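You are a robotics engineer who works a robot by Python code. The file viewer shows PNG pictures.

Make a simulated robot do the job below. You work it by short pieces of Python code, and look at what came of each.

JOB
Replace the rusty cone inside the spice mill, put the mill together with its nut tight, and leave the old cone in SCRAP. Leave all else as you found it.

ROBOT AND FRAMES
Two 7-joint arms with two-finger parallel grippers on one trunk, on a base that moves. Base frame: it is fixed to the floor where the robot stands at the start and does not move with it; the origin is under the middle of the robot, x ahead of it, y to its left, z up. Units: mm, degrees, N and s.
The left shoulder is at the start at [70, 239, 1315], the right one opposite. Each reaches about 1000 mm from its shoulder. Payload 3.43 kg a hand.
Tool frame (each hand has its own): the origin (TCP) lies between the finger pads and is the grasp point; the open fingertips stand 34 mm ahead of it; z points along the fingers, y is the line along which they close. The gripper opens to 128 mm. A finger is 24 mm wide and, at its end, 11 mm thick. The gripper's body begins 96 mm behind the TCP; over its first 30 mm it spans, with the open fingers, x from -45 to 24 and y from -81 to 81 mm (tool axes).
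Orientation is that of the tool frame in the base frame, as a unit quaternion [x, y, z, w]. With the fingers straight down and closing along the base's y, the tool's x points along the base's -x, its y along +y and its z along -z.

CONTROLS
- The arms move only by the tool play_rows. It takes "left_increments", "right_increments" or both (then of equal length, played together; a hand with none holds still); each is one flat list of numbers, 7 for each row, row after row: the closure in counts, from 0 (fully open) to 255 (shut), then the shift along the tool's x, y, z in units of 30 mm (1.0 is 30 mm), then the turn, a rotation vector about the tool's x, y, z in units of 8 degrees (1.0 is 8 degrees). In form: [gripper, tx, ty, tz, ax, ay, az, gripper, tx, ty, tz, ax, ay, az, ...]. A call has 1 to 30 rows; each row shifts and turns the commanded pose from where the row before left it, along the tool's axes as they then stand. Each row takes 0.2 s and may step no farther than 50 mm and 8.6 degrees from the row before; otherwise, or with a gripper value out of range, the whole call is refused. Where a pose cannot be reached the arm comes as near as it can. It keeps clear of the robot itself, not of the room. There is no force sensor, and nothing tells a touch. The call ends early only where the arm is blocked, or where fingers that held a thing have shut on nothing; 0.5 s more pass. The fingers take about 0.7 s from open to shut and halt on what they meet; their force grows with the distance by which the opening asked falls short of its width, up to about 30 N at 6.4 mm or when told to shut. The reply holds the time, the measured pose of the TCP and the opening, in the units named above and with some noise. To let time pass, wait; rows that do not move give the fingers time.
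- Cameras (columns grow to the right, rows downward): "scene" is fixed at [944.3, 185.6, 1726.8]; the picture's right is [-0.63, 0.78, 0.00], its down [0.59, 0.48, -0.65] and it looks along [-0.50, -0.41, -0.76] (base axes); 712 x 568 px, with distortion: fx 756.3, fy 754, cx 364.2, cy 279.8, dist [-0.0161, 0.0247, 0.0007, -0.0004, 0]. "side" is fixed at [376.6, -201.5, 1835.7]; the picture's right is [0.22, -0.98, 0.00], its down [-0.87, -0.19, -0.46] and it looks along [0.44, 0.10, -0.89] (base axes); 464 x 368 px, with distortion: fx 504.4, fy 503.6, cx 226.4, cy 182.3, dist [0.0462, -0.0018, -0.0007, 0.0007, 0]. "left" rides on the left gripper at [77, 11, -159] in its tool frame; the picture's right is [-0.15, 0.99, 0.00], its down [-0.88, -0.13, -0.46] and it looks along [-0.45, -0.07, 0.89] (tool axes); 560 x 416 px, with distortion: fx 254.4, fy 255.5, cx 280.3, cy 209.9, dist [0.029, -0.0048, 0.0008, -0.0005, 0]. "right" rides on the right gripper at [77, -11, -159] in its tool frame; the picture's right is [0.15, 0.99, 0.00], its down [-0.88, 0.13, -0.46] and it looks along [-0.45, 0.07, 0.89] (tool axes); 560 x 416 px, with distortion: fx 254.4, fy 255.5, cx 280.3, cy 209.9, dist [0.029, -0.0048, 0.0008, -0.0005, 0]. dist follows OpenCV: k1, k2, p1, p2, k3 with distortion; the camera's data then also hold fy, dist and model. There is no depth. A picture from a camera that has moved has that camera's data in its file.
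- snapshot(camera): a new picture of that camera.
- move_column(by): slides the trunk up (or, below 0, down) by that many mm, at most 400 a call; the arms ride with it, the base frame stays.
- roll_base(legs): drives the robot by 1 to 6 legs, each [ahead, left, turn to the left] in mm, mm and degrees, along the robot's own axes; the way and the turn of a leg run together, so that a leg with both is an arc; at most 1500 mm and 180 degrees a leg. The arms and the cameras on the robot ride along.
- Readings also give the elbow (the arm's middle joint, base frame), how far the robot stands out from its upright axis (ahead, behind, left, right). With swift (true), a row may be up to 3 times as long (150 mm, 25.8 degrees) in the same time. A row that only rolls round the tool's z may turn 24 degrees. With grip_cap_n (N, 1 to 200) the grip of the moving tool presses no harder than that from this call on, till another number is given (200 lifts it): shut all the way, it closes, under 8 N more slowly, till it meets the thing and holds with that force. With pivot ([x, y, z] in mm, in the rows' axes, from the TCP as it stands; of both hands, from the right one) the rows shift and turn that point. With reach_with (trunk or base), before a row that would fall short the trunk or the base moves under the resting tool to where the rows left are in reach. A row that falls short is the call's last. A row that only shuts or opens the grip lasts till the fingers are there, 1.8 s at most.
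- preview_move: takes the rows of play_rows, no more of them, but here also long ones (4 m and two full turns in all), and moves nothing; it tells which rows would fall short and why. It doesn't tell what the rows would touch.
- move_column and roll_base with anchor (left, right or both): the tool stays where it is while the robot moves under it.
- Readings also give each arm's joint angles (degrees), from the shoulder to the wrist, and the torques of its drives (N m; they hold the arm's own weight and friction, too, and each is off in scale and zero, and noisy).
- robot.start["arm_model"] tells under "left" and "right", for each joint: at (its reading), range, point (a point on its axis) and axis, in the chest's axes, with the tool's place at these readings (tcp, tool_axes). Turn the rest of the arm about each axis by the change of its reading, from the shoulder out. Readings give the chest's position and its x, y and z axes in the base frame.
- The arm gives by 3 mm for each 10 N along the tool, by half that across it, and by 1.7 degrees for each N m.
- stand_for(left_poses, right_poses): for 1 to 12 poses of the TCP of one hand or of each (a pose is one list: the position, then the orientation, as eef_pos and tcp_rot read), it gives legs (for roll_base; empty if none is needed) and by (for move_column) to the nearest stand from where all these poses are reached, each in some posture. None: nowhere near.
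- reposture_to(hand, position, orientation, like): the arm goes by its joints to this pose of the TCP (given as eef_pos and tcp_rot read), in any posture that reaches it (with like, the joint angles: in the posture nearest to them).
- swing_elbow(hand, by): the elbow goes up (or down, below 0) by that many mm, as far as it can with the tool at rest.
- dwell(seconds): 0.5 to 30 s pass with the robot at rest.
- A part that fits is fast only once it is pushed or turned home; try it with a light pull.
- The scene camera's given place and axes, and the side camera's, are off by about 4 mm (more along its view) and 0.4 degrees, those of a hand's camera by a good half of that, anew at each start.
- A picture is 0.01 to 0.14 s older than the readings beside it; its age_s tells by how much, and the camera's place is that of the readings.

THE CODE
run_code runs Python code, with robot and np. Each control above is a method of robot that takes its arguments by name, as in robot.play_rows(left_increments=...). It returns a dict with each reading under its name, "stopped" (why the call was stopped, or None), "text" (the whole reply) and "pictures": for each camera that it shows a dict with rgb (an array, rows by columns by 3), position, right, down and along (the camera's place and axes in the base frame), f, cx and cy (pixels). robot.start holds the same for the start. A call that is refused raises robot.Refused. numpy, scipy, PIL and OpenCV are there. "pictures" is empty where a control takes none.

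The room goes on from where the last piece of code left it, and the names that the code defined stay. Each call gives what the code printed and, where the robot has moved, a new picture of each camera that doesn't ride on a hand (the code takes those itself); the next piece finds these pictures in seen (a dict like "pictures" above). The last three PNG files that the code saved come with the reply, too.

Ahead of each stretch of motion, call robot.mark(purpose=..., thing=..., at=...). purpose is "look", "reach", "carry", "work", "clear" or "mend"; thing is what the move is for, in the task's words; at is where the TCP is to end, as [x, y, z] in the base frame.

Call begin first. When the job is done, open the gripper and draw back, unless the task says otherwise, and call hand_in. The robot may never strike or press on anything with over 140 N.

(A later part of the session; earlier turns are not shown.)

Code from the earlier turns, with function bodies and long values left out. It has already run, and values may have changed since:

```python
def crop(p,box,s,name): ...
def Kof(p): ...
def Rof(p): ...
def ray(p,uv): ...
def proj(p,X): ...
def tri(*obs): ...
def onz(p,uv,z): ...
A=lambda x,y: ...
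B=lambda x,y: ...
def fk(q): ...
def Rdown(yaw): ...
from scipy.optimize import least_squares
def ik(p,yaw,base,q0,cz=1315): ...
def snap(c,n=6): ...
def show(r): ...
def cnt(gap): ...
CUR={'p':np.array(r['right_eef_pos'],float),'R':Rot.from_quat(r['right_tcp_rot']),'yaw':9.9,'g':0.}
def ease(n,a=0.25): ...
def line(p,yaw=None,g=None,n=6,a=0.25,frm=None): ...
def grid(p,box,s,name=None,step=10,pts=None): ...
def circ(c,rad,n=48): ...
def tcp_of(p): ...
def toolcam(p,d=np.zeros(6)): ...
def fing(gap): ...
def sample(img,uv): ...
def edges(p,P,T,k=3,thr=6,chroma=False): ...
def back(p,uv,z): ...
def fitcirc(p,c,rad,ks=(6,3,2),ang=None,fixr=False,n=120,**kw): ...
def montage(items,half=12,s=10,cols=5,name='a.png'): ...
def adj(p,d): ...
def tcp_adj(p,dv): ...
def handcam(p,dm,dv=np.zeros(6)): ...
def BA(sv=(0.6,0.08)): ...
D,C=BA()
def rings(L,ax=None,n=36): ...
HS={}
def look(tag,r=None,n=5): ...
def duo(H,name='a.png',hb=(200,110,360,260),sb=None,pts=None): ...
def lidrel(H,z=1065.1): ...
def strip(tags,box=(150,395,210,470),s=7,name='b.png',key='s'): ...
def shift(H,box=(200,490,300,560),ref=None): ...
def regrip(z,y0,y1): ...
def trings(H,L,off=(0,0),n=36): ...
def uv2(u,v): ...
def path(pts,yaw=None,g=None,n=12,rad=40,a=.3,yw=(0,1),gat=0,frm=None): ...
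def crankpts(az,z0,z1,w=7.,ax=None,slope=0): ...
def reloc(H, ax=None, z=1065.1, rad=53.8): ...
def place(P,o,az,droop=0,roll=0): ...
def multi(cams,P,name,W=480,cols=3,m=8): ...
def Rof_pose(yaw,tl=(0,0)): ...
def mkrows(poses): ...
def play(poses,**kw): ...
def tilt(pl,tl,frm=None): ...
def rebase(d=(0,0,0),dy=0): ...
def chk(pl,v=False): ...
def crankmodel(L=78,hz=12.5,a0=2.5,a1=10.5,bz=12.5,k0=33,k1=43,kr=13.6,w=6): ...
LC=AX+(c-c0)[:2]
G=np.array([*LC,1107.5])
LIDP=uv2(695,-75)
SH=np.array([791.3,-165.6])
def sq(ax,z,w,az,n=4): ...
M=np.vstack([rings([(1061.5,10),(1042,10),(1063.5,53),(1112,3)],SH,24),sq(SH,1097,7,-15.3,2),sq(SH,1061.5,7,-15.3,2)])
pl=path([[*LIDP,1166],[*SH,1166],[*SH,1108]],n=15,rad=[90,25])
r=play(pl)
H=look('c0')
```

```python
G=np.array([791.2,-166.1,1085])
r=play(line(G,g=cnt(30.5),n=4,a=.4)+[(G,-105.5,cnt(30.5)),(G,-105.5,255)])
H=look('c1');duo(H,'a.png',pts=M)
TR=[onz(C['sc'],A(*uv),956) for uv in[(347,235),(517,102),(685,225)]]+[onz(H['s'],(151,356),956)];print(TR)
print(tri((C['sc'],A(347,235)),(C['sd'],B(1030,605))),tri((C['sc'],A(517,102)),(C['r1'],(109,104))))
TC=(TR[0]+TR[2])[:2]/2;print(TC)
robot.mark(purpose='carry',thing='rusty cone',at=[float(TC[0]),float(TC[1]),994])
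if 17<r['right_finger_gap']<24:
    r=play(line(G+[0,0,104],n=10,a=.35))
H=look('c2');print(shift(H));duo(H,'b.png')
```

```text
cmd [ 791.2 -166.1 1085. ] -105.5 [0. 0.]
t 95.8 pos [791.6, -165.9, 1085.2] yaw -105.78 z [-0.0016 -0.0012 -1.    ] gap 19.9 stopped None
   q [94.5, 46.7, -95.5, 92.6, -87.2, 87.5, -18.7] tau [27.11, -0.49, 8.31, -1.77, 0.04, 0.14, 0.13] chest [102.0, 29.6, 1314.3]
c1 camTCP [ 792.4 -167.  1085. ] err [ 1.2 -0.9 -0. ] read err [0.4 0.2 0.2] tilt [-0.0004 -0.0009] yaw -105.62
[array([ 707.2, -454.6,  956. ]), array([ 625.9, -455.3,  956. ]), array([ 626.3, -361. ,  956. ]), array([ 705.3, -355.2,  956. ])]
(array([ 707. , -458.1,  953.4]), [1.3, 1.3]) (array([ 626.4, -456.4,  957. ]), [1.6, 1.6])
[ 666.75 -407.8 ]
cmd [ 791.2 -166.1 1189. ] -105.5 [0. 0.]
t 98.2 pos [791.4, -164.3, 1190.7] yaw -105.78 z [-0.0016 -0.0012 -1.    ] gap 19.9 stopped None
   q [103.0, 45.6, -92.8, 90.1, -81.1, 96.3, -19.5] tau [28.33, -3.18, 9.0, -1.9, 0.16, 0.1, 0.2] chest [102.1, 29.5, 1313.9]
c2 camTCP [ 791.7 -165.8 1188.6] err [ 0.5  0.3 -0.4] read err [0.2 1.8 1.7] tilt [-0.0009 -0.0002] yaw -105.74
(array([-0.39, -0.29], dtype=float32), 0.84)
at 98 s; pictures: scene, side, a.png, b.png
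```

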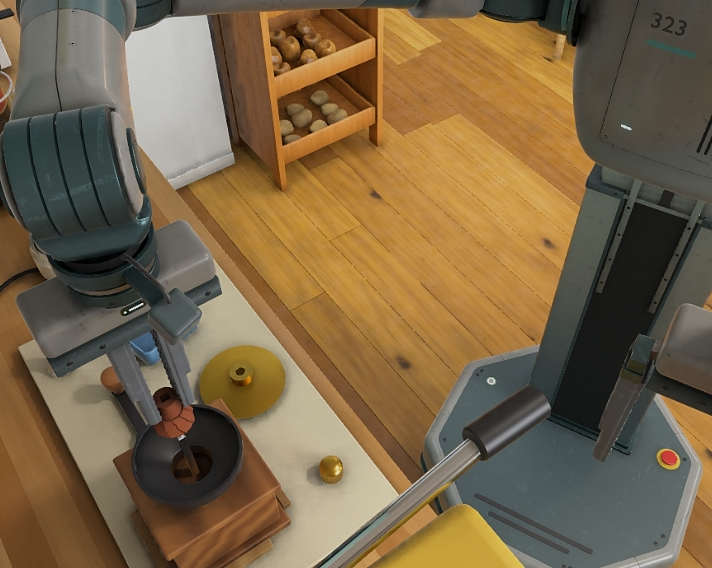

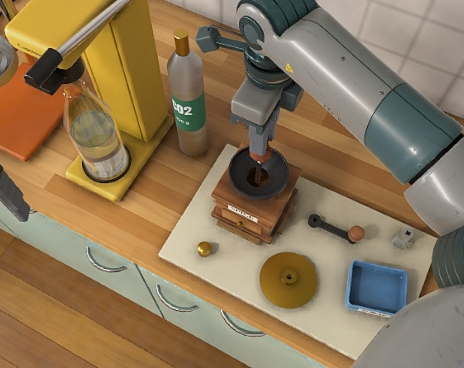

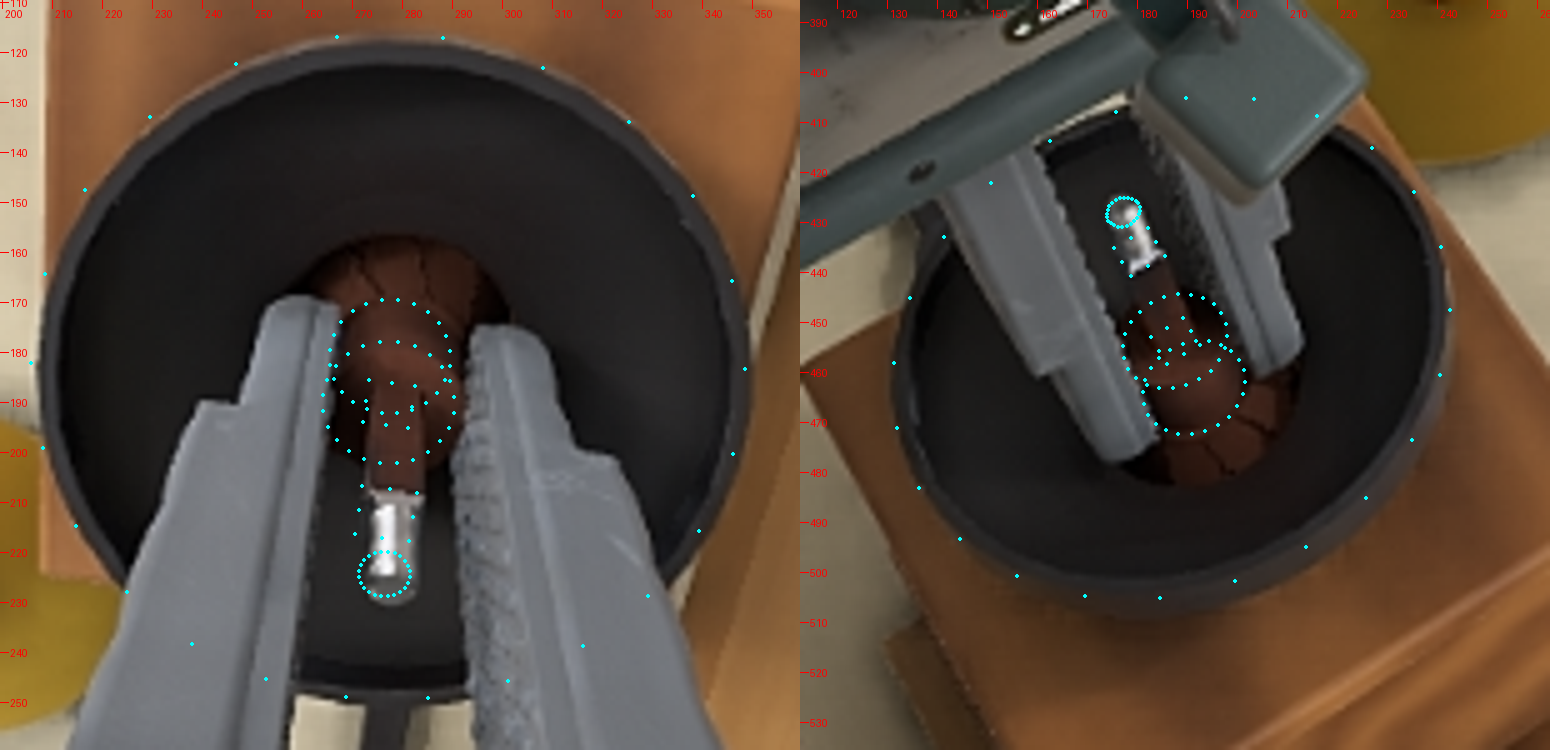

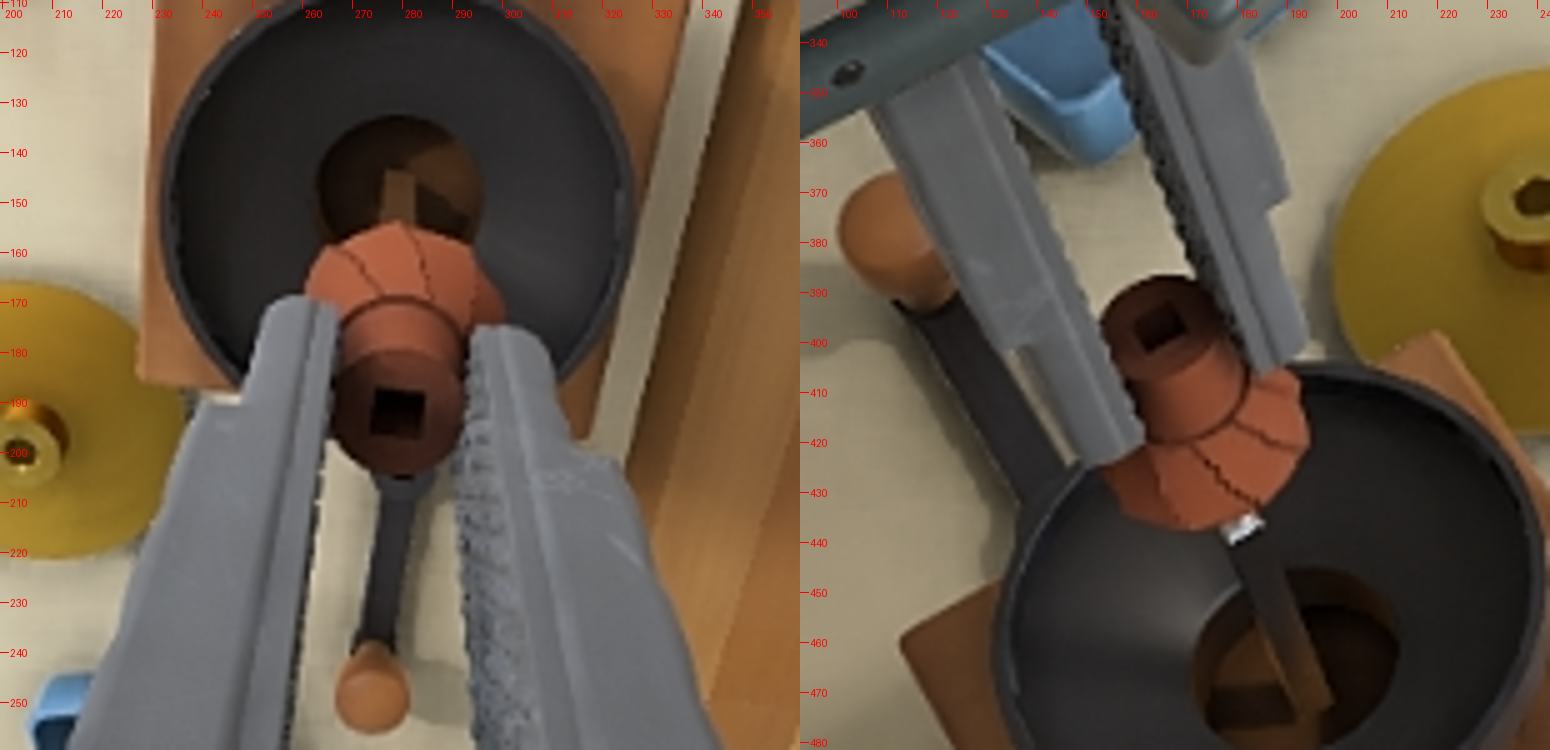

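```python
TC=np.array([666.3,-406.5])
pl=path([[*TC,1170],[*TC,996]],n=15,rad=110);chk(pl)
r=play(pl)
H=look('c3');duo(H,'a.png',hb=(180,90,440,290))
grid(H['s'],(125,395,250,515),8,'b.png')
```

```text
15 rows; max step 38.6 0.0
cmd [ 666.3 -406.5  996. ] -105.5 [0. 0.]
t 101.7 pos [666.5, -406.4, 995.2] yaw -105.78 z [-0.0016 -0.0012 -1.    ] gap 19.9 stopped None
   q [90.3, 79.7, -103.0, 108.1, -94.1, 77.8, -35.5] tau [15.6, 0.18, 8.2, -0.38, 0.03, -0.06, 0.22] chest [102.1, 29.5, 1314.5]
c3 camTCP [ 665.9 -406.9  996. ] err [-0.4 -0.4  0. ] read err [ 0.2  0.1 -0.8] tilt [-0.0013  0.0001] yaw -105.74
at 102 s; pictures: scene, side, a.png, b.png
```

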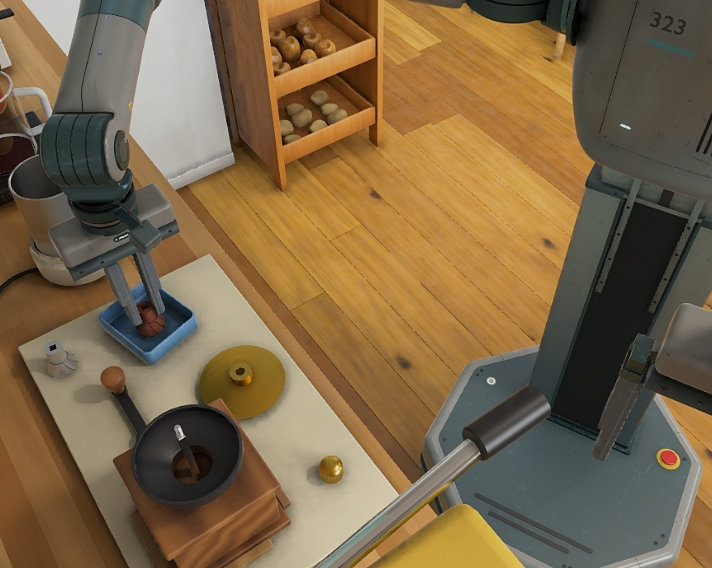

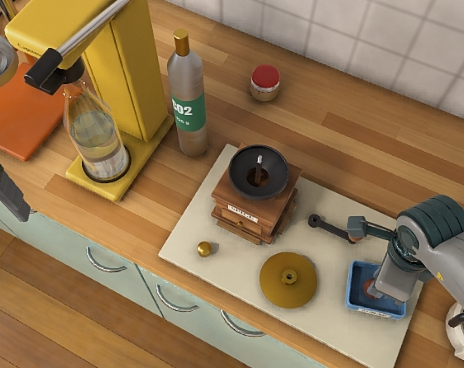

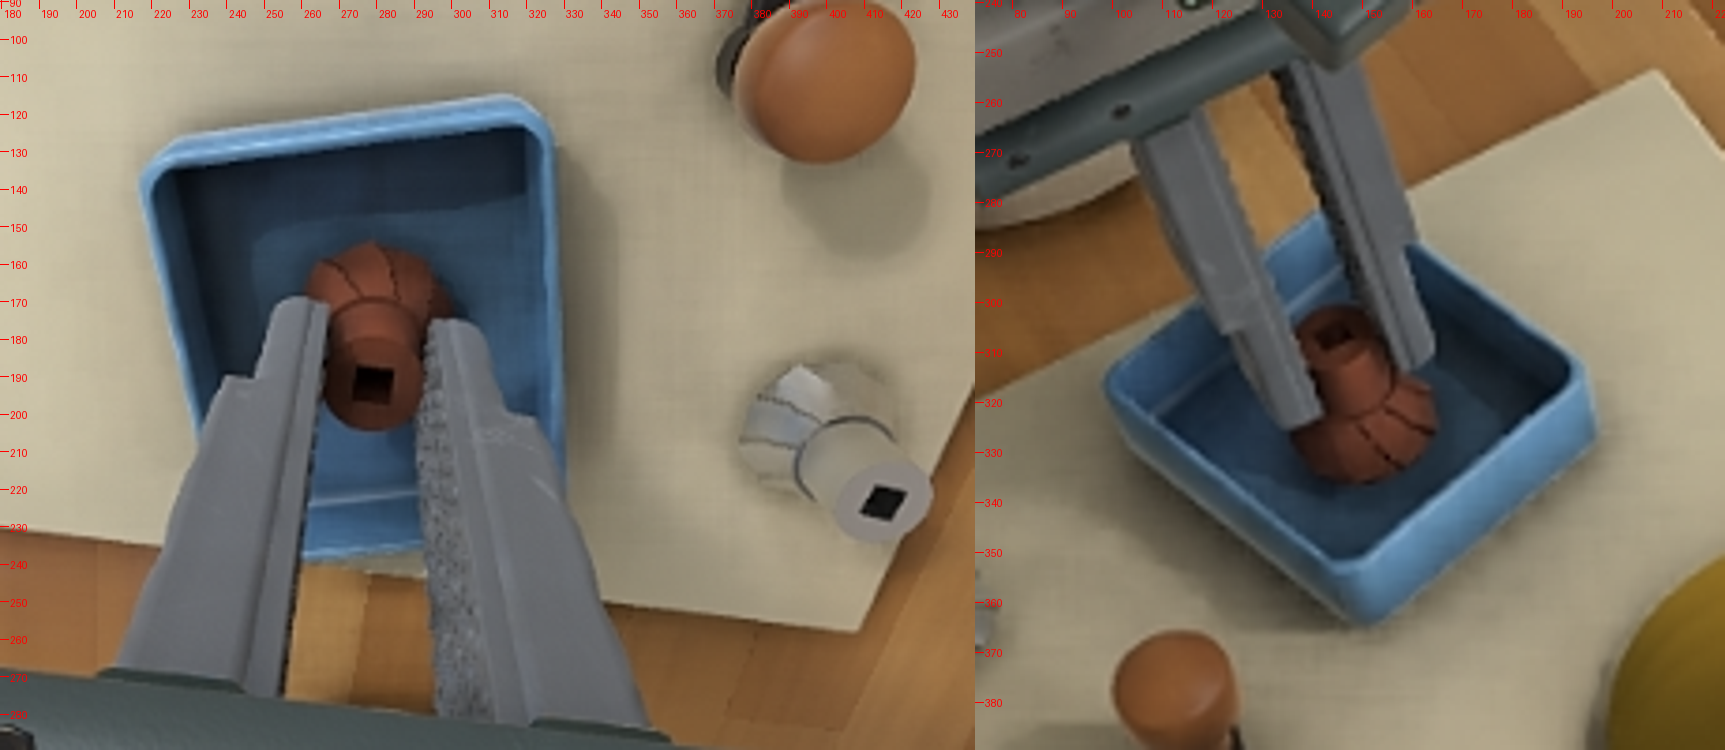

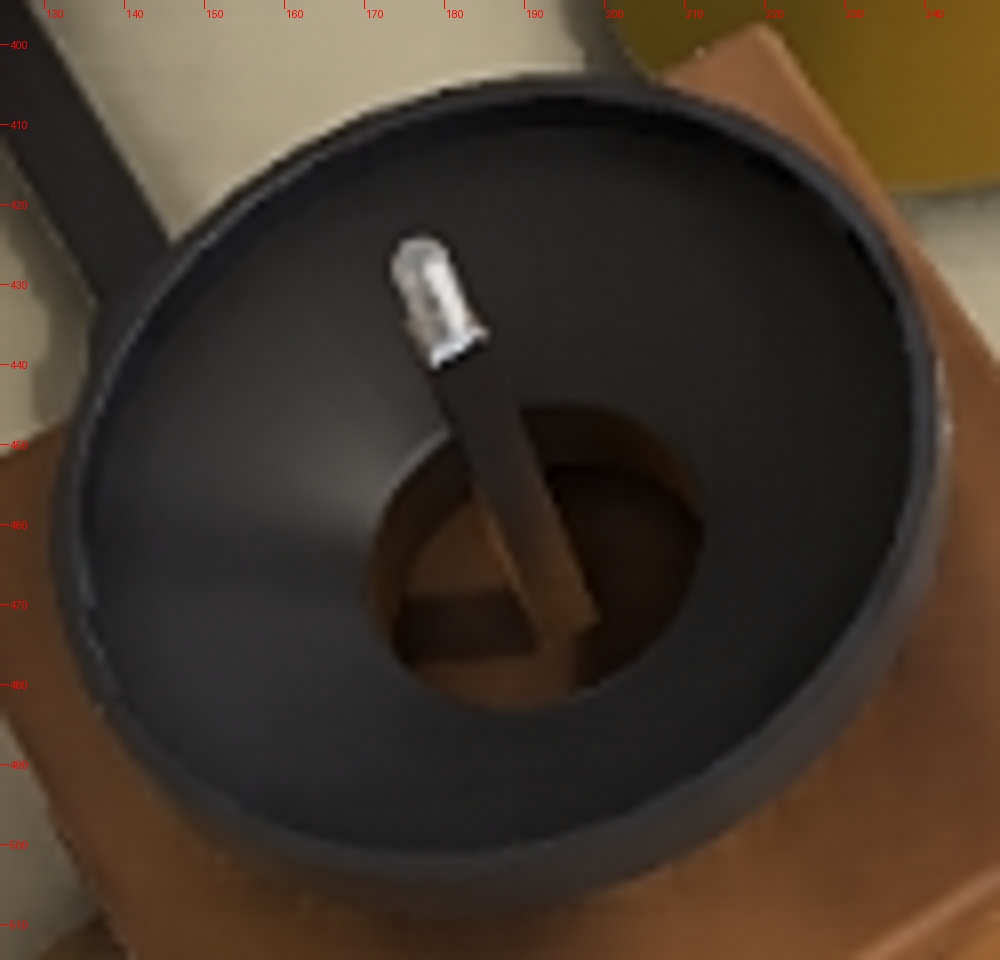

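```python
r=play(line([*TC,992],n=2))
robot.mark(purpose='clear',thing='rusty cone',at=[float(TC[0]),float(TC[1]),992])
r=play([(CUR['p'],CUR['yaw'],cnt(34))])
H=look('c4');duo(H,'a.png',hb=(180,90,440,290))
from scipy.ndimage import gaussian_filter
def fitsq(p,c,az=-15,w=8,rmax=8.):
    c=np.array(c,float);gray=p['f32'].mean(2);u,v=proj(p,c)[0].round().astype(int);h=14;ss=4
    g=gray[v-h:v+h+1,u-h:u+h+1];gs=gaussian_filter(g,2);yy,xx=np.mgrid[-h:h+1,-h:h+1];gs[xx**2+yy**2>25]=999
    j=np.unravel_index(gs.argmin(),gs.shape);c=back(p,[[u-h+j[1],v-h+j[0]]],c[2])[0]
    t=(np.arange((2*h+1)*ss)+.5)/ss-.5-h;UU,VV=np.meshgrid(u+t,v+t);X=back(p,np.c_[UU.ravel(),VV.ravel()],c[2])[:,:2].reshape(*UU.shape,2)
    dn=lambda a:a.reshape(2*h+1,ss,2*h+1,ss).mean((1,3))
    x=[c[0],c[1],az,w,.5]
    for it in range(2):
        m=dn(np.linalg.norm(X-x[:2],axis=2))<rmax
        def f(x):
            a=np.radians(x[2]);d=X-x[:2];e=np.maximum(abs(d@[np.cos(a),np.sin(a)]),abs(d@[-np.sin(a),np.cos(a)]))
            i0=1/(1+np.exp(np.clip((e-x[3]/2)/.07,-50,50)));I=dn(gaussian_filter(i0,abs(x[4])*ss))[m];I2=dn(gaussian_filter(i0,1.5*ss))[m]
            Am=np.c_[I,I2,np.ones(m.sum()),xx[m],yy[m]];return Am@np.linalg.lstsq(Am,g[m],rcond=None)[0]-g[m]
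        s=least_squares(f,x,x_scale=[1,1,10,1,1],diff_step=None);x=s.x
    return x.round(2),s.fun.std().round(1)
for nm,p in [('sc',C['sc']),('sc now',H['s']),('sd',C['sd']),('r1',C['r1']),('r2',C['r2']),('c3',HS['c3']['h']),('c4',H['h'])]: print(nm,fitsq(p,[776,-452.5,966.8]))
for k in('c2','c3'):
    Hh=HS[k];print('old',k,Hh['t'].round(1),fitsq(Hh['h'],Hh['t']-[0,0,23.3]),fitsq(Hh['s'],Hh['t']-[0,0,23.3]))
for k in('k3','k4'):
    Hh=HS[k];print('crank',k,Hh['t'].round(1),fitsq(Hh['h'],Hh['t']+Hh['R']@[38.5,0,22.5]))
```

```text
cmd [ 666.3 -406.5  992. ] -105.5 [0. 0.]
t 102.8 pos [666.2, -406.9, 992.2] yaw -105.78 z [-0.0016 -0.0012 -1.    ] gap 19.9 stopped None
   q [89.8, 79.5, -103.1, 107.9, -94.3, 77.3, -35.5] tau [16.52, -0.59, 8.43, -0.93, 0.19, 0.12, 0.1] chest [102.1, 29.5, 1314.5]
cmd [ 666.3 -406.5  992. ] -105.5 [0. 0.]
t 103.5 pos [666.2, -406.7, 992.7] yaw -105.78 z [-2.8e-03  4.0e-04 -1.0e+00] gap 34.1 stopped None
   q [89.8, 79.5, -103.1, 107.8, -94.2, 77.4, -35.6] tau [15.17, 0.3, 7.94, -0.27, 0.02, -0.05, 0.16] chest [102.1, 29.6, 1314.5]
c4 camTCP [ 666.8 -406.   991.5] err [ 0.5  0.5 -0.5] read err [-0.1 -0.2  0.7] tilt [-0.0043  0.002 ] yaw -105.68
sc (array([ 7.7609e+02, -4.5229e+02, -2.1900e+01,  7.5700e+00,  1.4000e-01]), np.float64(5.2))
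sc now (array([ 7.7609e+02, -4.5229e+02, -2.1910e+01,  7.5700e+00,  1.4000e-01]), np.float64(5.2))
sd (array([ 7.7571e+02, -4.5200e+02, -2.0230e+01,  7.5300e+00,  3.5000e-01]), np.float64(4.5))
r1 (array([ 7.7577e+02, -4.5253e+02, -2.2780e+01,  7.4800e+00,  2.9000e-01]), np.float64(4.4))
r2 (array([ 7.7601e+02, -4.5298e+02, -2.0050e+01,  7.3900e+00,  2.2000e-01]), np.float64(5.8))
c3 (array([ 7.7411e+02, -4.5160e+02, -2.1830e+01,  7.6400e+00,  2.4000e-01]), np.float64(4.6))
c4 (array([ 7.7436e+02, -4.5029e+02, -2.1940e+01,  7.5900e+00,  1.3000e-01]), np.float64(5.0))
old c2 [ 791.7 -165.8 1188.6] (array([ 7.9189e+02, -1.6599e+02, -1.3050e+01,  7.7100e+00, -2.0000e-02]), np.float64(6.7)) (array([ 7.9134e+02, -1.6620e+02, -1.7250e+01,  7.6000e+00,  5.3000e-01]), np.float64(5.9))
old c3 [ 665.9 -406.9  996. ] (array([ 6.6597e+02, -4.0704e+02, -1.3290e+01,  7.6700e+00,  1.0000e-02]), np.float64(7.2)) (array([ 656.11, -408.18,  -52.81,   23.42,   22.59]), np.float64(7.4))
crank k3 [ 768.  -323.9  964. ] (array([ 778.5 , -284.66,  -15.18,    5.63,    1.18]), np.float64(5.4))
crank k4 [ 768.1 -324.   961.2] (array([ 778.05, -284.  ,  -14.9 ,    5.66,   -0.78]), np.float64(5.8))
at 103 s; pictures: scene, side, a.png
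```

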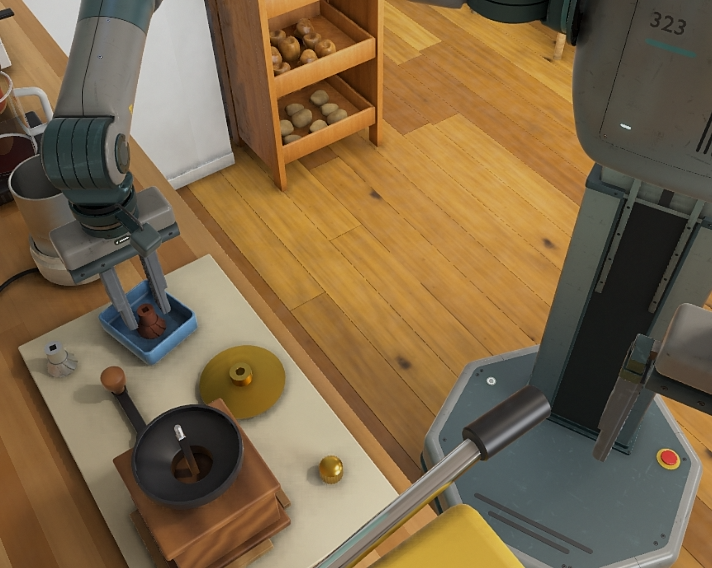

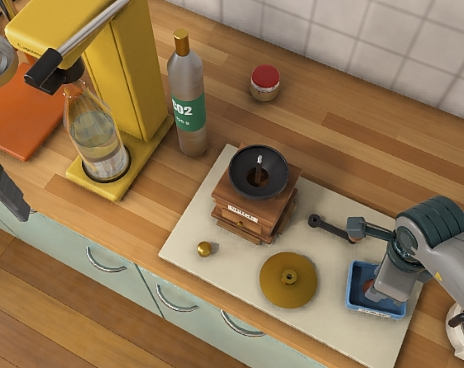

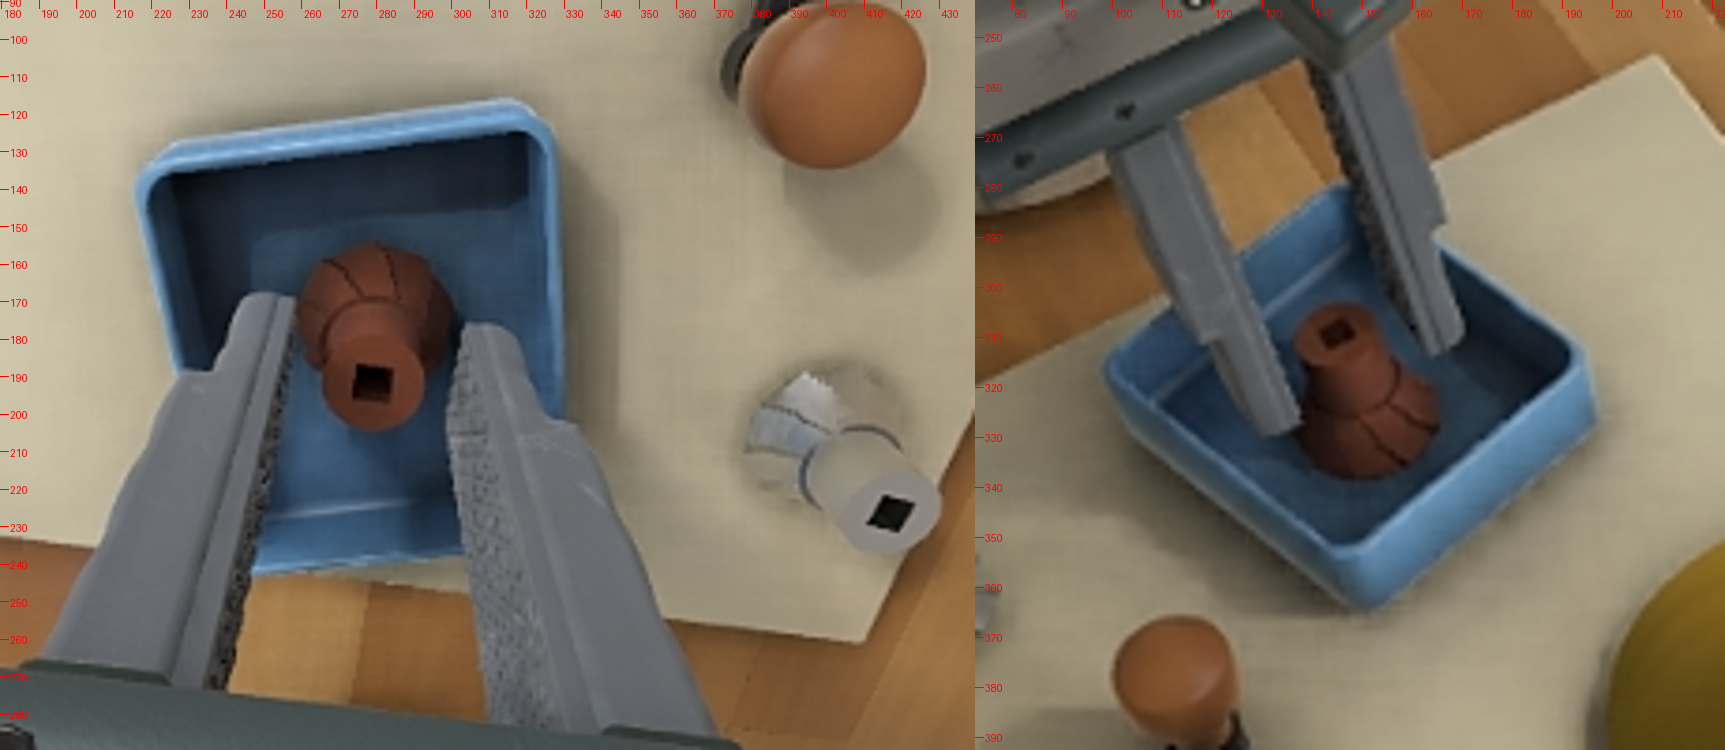

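```python
np.set_printoptions(suppress=True)
NC=np.array([775.7,-452.2])
robot.mark(purpose='reach',thing='new cone',at=[float(NC[0]),float(NC[1]),990])
pl=path([[*TC,1032],[*NC,1032],[*NC,1008]],-111.7,n=9,rad=[28,22]);chk(pl)
r=play(pl)
H=look('d0');x,e=fitsq(H['h'],[*NC,966.8],-22);print(x,'rel',x[:2]-H['t'][:2]);duo(H,'a.png')
```

```text
9 rows; max step 25.8 0.7
cmd [ 775.7 -452.2 1008. ] -111.7 [0. 0.]
t 105.8 pos [776.0, -450.6, 1007.7] yaw -111.6 z [ 0.0034 -0.005  -1.    ] gap 34.1 stopped None
   q [90.4, 69.5, -101.3, 82.4, -88.7, 78.9, -45.6] tau [20.17, -0.53, 7.97, -0.9, 0.0, -0.03, 0.16] chest [102.5, 29.6, 1314.4]
d0 camTCP [ 776.9 -452.7 1008.4] err [ 1.2 -0.5  0.4] read err [ 0.3  1.6 -0.3] tilt [ 0.0051 -0.0027] yaw -111.52
[ 776.97 -453.41  -21.35    7.75    0.29] rel [ 0.06737276 -0.70569925]
at 106 s; pictures: scene, side, a.png
```

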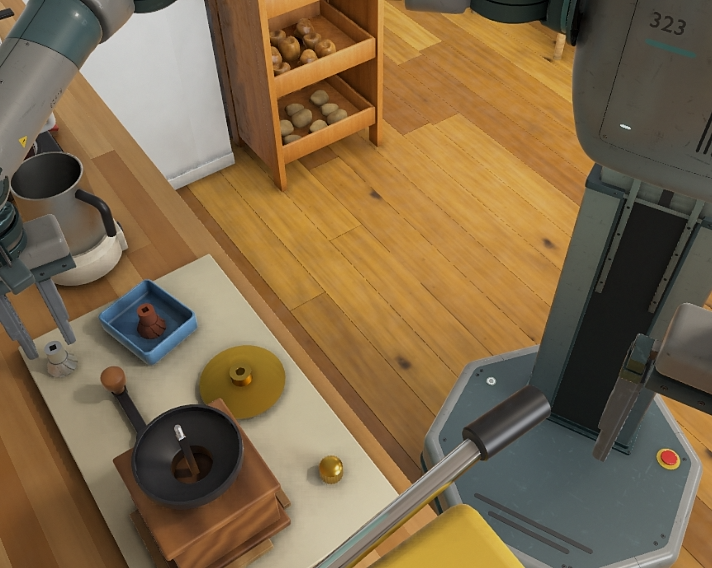

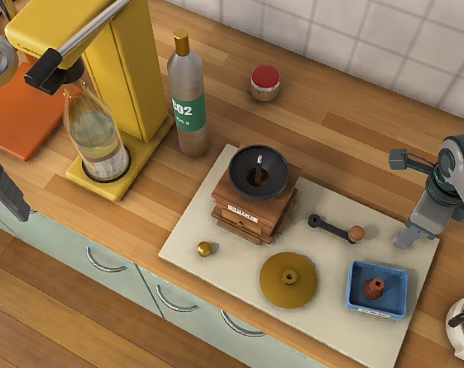

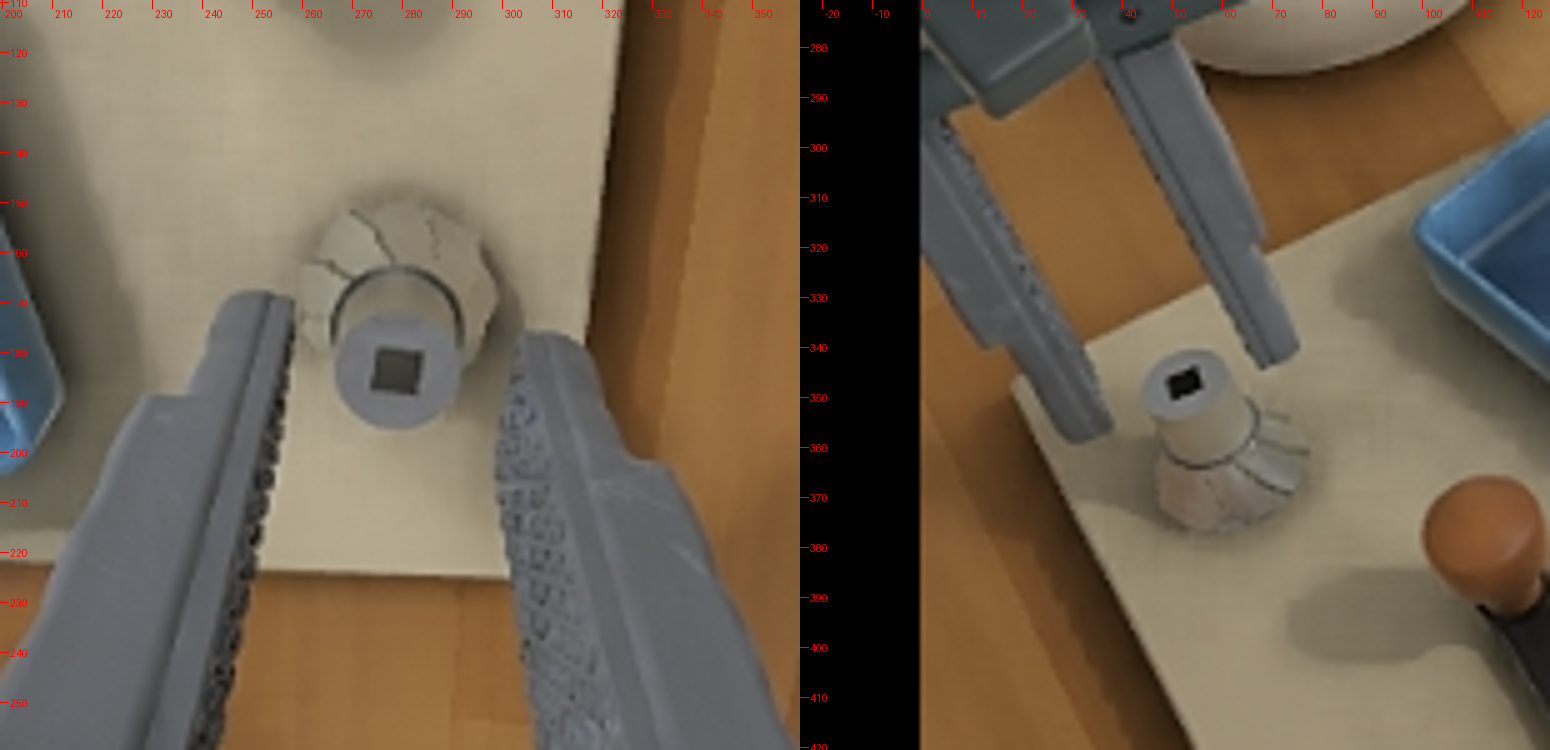

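```python
G=np.array([NC[0]-0.1,NC[1]-0.5,990.0])
r=play(line(G,n=4,a=.4)+[(G,-111.7,CUR['g']),(G,-111.7,255)])
H=look('d1');x,e=fitsq(H['h'],H['t']-[0,0,23.2],-22);print(x,'rel',x[:2]-H['t'][:2])
robot.mark(purpose='carry',thing='new cone',at=[791.2,-166,1085])
if 17<r['right_finger_gap']<24:
    pl=path([[G[0],G[1],1196],[791.2,-166,1196],[791.2,-166,1184]],-105.3,n=18,rad=[150,11]);chk(pl)
    r=play(pl)
H=look('d2');duo(H,'a.png')
x,e=fitsq(H['h'],H['t']-[0,0,23.2]);print(x,'rel',x[:2]-H['t'][:2]);print('scene',fitsq(H['s'],[791,-166,1184-23.2]))
def rim(H,verbose=True):
    c,rad,E,e=fitcirc(H['h'],[*SH,1064.3],52.3,ks=(3,1.5,1.5),n=180);o=H['h']['position']
    print('  rim',c.round(2),round(rad,2),len(E),round(e,2),'rel',(c-H['t']).round(2),'rel at r=52.3',(o+(c-o)*52.3/rad-H['t']).round(2))
for k in('c0','c1','c2','d2'):print(k,HS[k]['cur']['p'],HS[k]['R'][:2,2].round(4));rim(HS[k])
```

```text
cmd [ 775.6 -452.7  990. ] -111.7 [0. 0.]
t 107.9 pos [776.3, -453.4, 990.5] yaw -111.76 z [ 0.0011 -0.0017 -1.    ] gap 19.9 stopped None
   q [88.5, 69.2, -101.5, 81.7, -89.0, 76.9, -45.8] tau [21.29, -0.36, 8.33, -0.97, 0.05, 0.09, 0.14] chest [103.1, 28.5, 1315.2]
d1 camTCP [ 775.1 -453.1  990. ] err [-0.5 -0.4 -0. ] read err [ 0.7 -0.7  0.5] tilt [ 0.0031 -0.0018] yaw -111.71
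[ 775.44 -452.7   -21.05    7.68    0.34] rel [0.31524632 0.38601142]
18 rows; max step 35.3 0.4
cmd [ 791.2 -166.  1184. ] -105.3 [0. 0.]
t 112.5 pos [791.3, -167.1, 1185.9] yaw -105.11 z [-0.0016 -0.0012 -1.    ] gap 19.9 stopped None
   q [103.1, 45.6, -93.7, 90.2, -81.0, 95.7, -20.1] tau [27.52, -2.49, 8.45, -2.06, -0.02, -0.05, 0.1] chest [103.4, 28.6, 1313.6]
d2 camTCP [ 793.1 -165.5 1183.4] err [ 1.9  0.5 -0.6] read err [ 0.1 -1.1  1.9] tilt [-0.0014 -0.0014] yaw -105.14
[ 793.24 -165.08  -14.52    7.66    0.27] rel [0.16232477 0.44538431]
scene (array([ 792.09, -165.84,  -15.53,    7.78,    0.34]), np.float64(6.1))
c0 [ 791.3 -165.6 1108. ] [ 0.0007 -0.0014]
  rim [ 790.83 -166.18 1064.3 ] 53.27 134 0.12 rel [ -0.14  -0.87 -44.2 ] rel at r=52.3 [  0.05   0.53 -40.57]
c1 [ 791.2 -166.1 1085. ] [-0.0004 -0.0009]
  rim [ 792.16 -166.64 1064.3 ] 53.08 142 0.14 rel [ -0.24   0.33 -20.68] rel at r=52.3 [ -0.09   1.44 -18.09]
c2 [ 791.2 -166.1 1189. ] [-0.0009 -0.0002]
  rim [ 791.39 -165.94 1064.3 ] 53.0 131 0.12 rel [  -0.36   -0.1  -124.33] rel at r=52.3 [  -0.22    0.9  -120.62]
d2 [ 791.2 -166.  1184. ] [-0.0014 -0.0014]
  rim [ 792.57 -164.96 1064.3 ] 52.8 133 0.14 rel [  -0.51    0.56 -119.12] rel at r=52.3 [  -0.41    1.28 -116.54]
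at 113 s; pictures: scene, side, a.png
```

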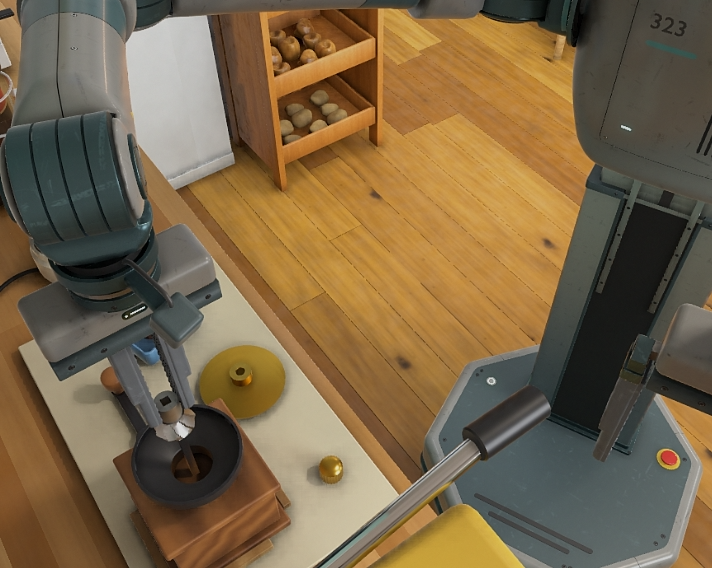

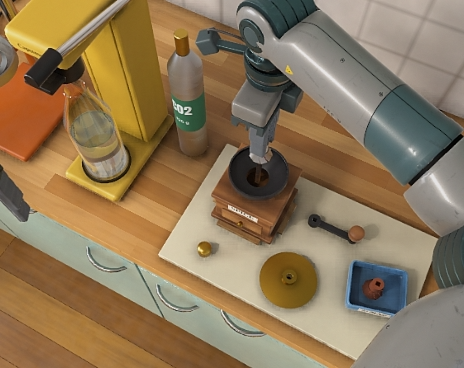

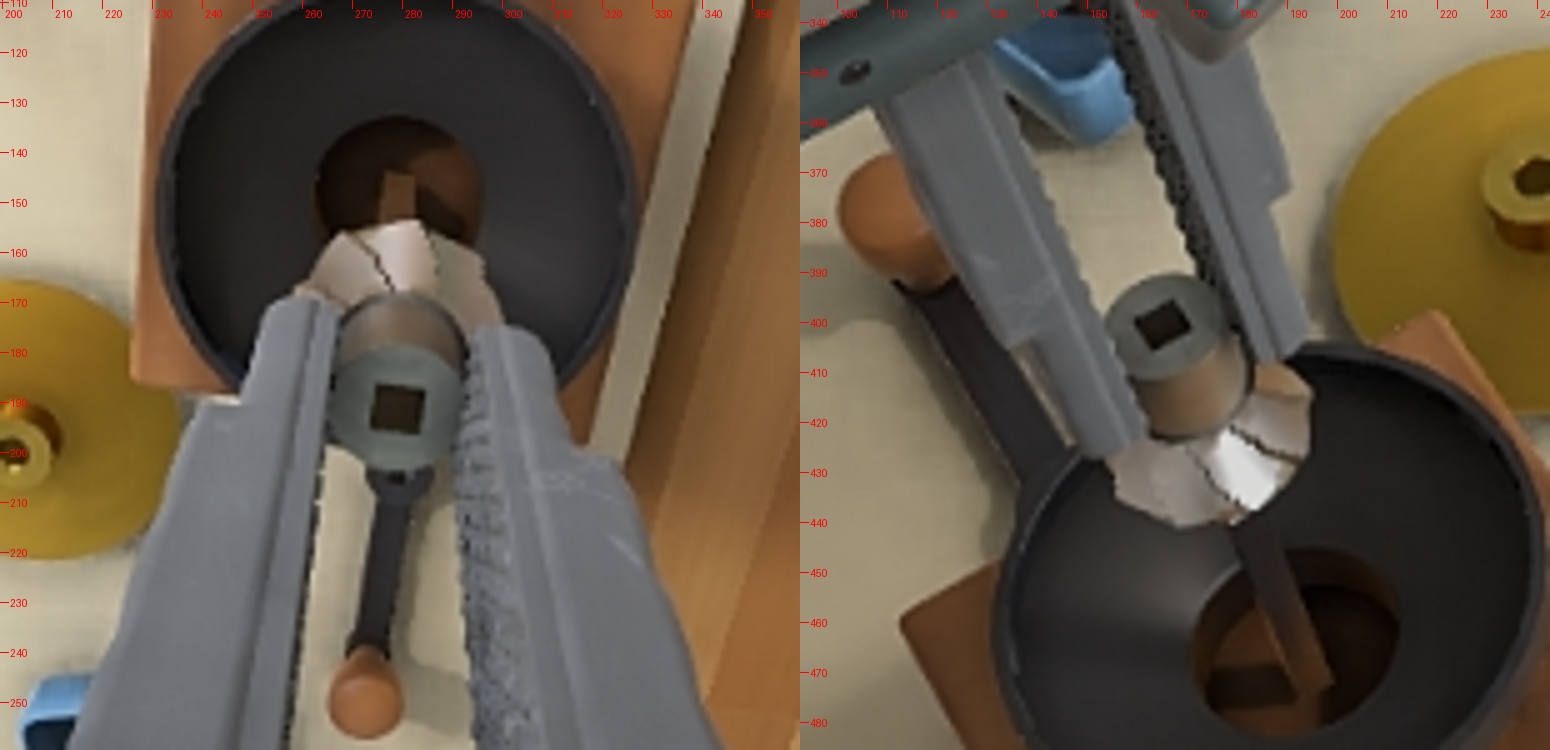

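```python
def lag(r):
    t,_=tcp_of(robot.snapshot(camera='right')['pictures']['right']);return (r['right_eef_pos'][2]+t[2])/2-CUR['p'][2]
def free(r,t0=25.0): 
    l=lag(r);print('  lag',round(l,1));return l<2.2 and r['right_joint torques'][0]>t0
xy=CUR['p'][:2]+[-0.6,-0.3]
r=play([(np.r_[xy,z],-105.5,255) for z in(1182.5,1180,1177,1174,1171.5)])
if free(r):
    r=play(line([*xy,1155],n=5,a=.3))
    if free(r):
        r=play(line([*xy,1088],n=9,a=.3));free(r)
H=look('d3');duo(H,'a.png',pts=M);print(shift(H))
```

```text
cmd [ 790.6 -166.3 1171.5] -105.5 [0. 0.]
t 113.9 pos [789.3, -166.1, 1172.3] yaw -105.11 z [-0.0016 -0.0012 -1.    ] gap 19.9 stopped None
   q [102.1, 46.1, -93.8, 91.1, -81.7, 94.7, -19.8] tau [27.41, -2.0, 8.28, -1.98, -0.04, 0.11, 0.17] chest [103.4, 28.7, 1313.6]
  lag 0.7
cmd [ 790.6 -166.3 1155. ] -105.5 [0. 0.]
t 115.2 pos [790.9, -165.5, 1154.7] yaw -105.27 z [ 0.0016  0.0012 -1.    ] gap 19.9 stopped None
   q [101.3, 46.4, -95.2, 91.8, -82.3, 92.5, -19.7] tau [27.02, -1.03, 7.26, -1.51, 0.04, 0.86, 0.19] chest [103.6, 29.1, 1314.0]
  lag -0.4
cmd [ 790.6 -166.3 1088. ] -105.5 [0. 0.]
t 117.3 pos [791.4, -165.2, 1088.0] yaw -105.11 z [-0.0028  0.0004 -1.    ] gap 19.9 stopped None
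   q [95.5, 46.7, -96.5, 92.7, -86.5, 87.3, -19.1] tau [27.26, -1.16, 7.85, -1.86, -0.16, 0.51, 0.17] chest [103.4, 28.8, 1314.0]
  lag -0.2
d3 camTCP [ 792.2 -166.8 1087.6] err [ 1.6 -0.5 -0.4] read err [0.8 1.1 0. ] tilt [-0.0014  0.0002] yaw -105.15
(array([-0.4 , -0.29], dtype=float32), 0.82)
at 117 s; pictures: scene, side, a.png
```

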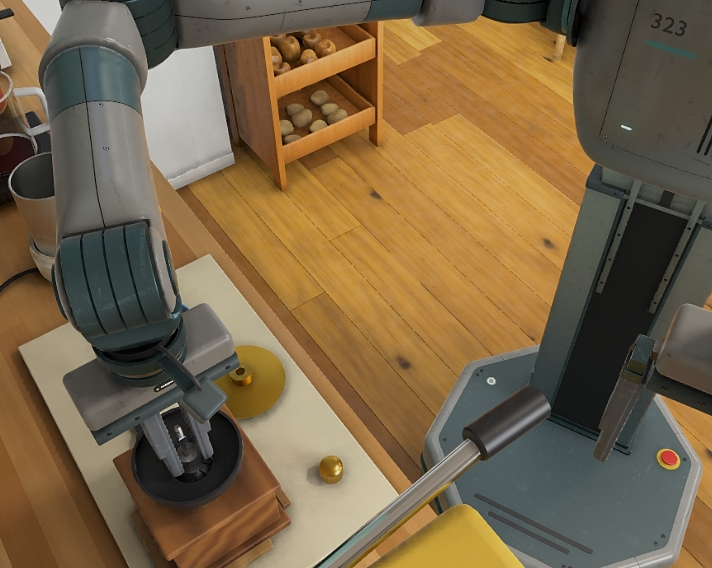

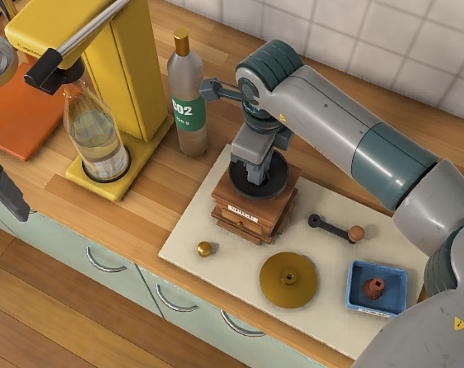

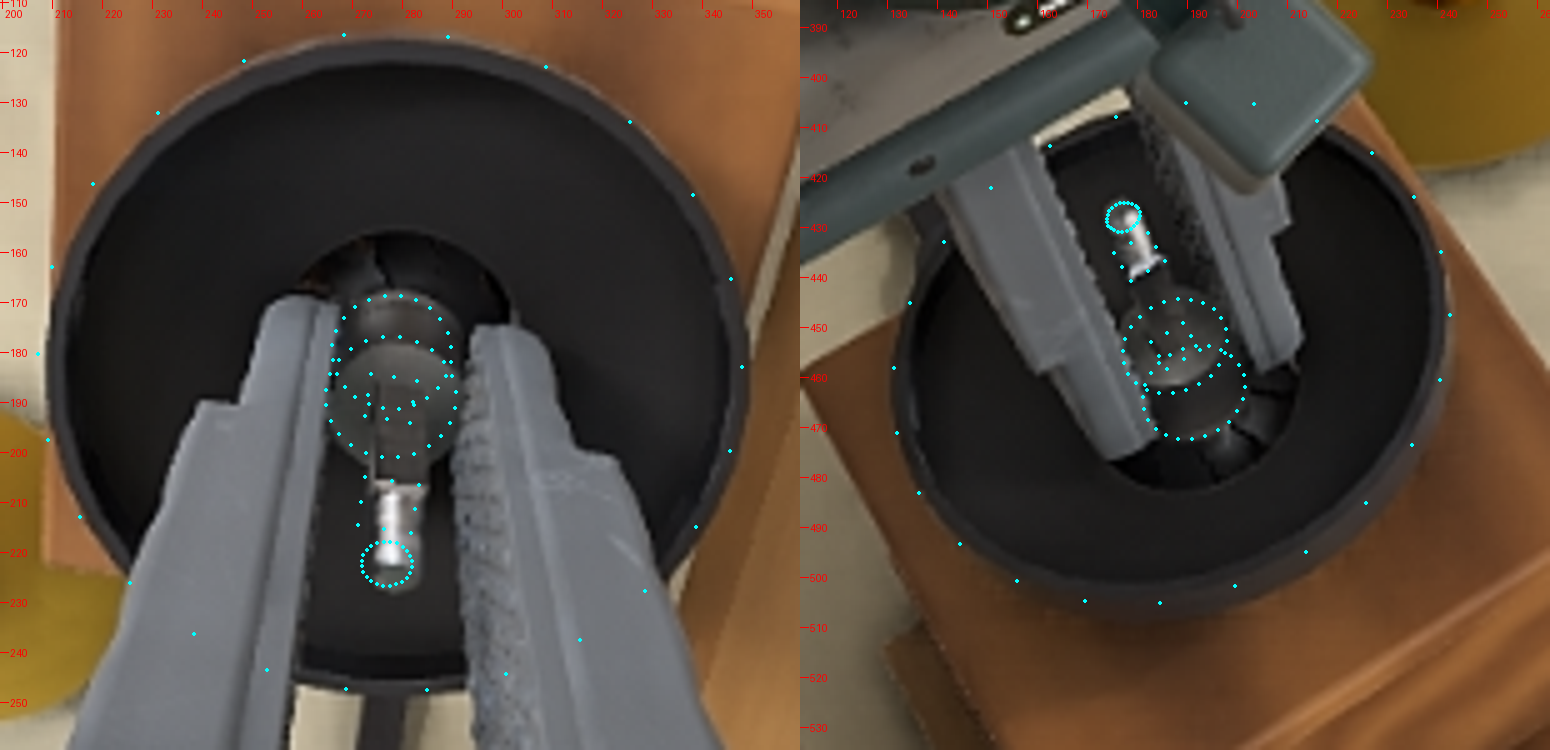

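```python
r=play(line([*xy,1082.5],n=3,a=.3));print(lag(r))
robot.mark(purpose='clear',thing='new cone',at=[float(xy[0]),float(xy[1]),1166])
r=play([(np.r_[xy,1084.5],-105.5,cnt(31)),(np.r_[xy,1084.5],-105.5,cnt(31))])
H=look('d4')
strip(['c0','c1','d4'],(165,420,220,490),8,'a.png','s');strip(['c1','d4'],(250,150,310,235),8,'b.png','h')
c,rad,E,e=fitcirc(HS['d0']['s'],[*LIDP,932.5],53.8,ks=(3,2),chroma=True);print('lid in scene',c,rad,len(E),e)
```

```text
cmd [ 790.6 -166.3 1082.5] -105.5 [0. 0.]
t 117.9 pos [790.7, -163.6, 1086.8] yaw -105.11 z [ 0.004 -0.002 -1.   ] gap 19.9 stopped None
   q [95.4, 46.8, -96.5, 93.0, -86.9, 87.1, -18.9] tau [22.45, -0.52, 5.12, -0.92, 0.3, 0.61, 0.2] chest [101.6, 29.6, 1314.8]
4.551445164488996
cmd [ 790.6 -166.3 1084.5] -105.5 [0. 0.]
t 118.9 pos [789.6, -165.8, 1084.1] yaw -105.53 z [ 0.0036 -0.0048 -1.    ] gap 30.9 stopped None
   q [95.2, 46.8, -96.6, 93.1, -87.0, 87.0, -18.5] tau [26.62, -1.69, 8.16, -1.84, 0.12, 0.0, 0.15] chest [102.8, 29.6, 1314.8]
d4 camTCP [ 790.  -166.6 1084.7] err [-0.6 -0.3  0.2] read err [-1.   0.5 -0.4] tilt [ 0.0014 -0.0024] yaw -105.48
lid in scene [ 651.15025391 -255.96721915  932.5       ] 52.83093325983715 98 0.23594946146230975
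at 119 s; pictures: scene, side, a.png, b.png
```

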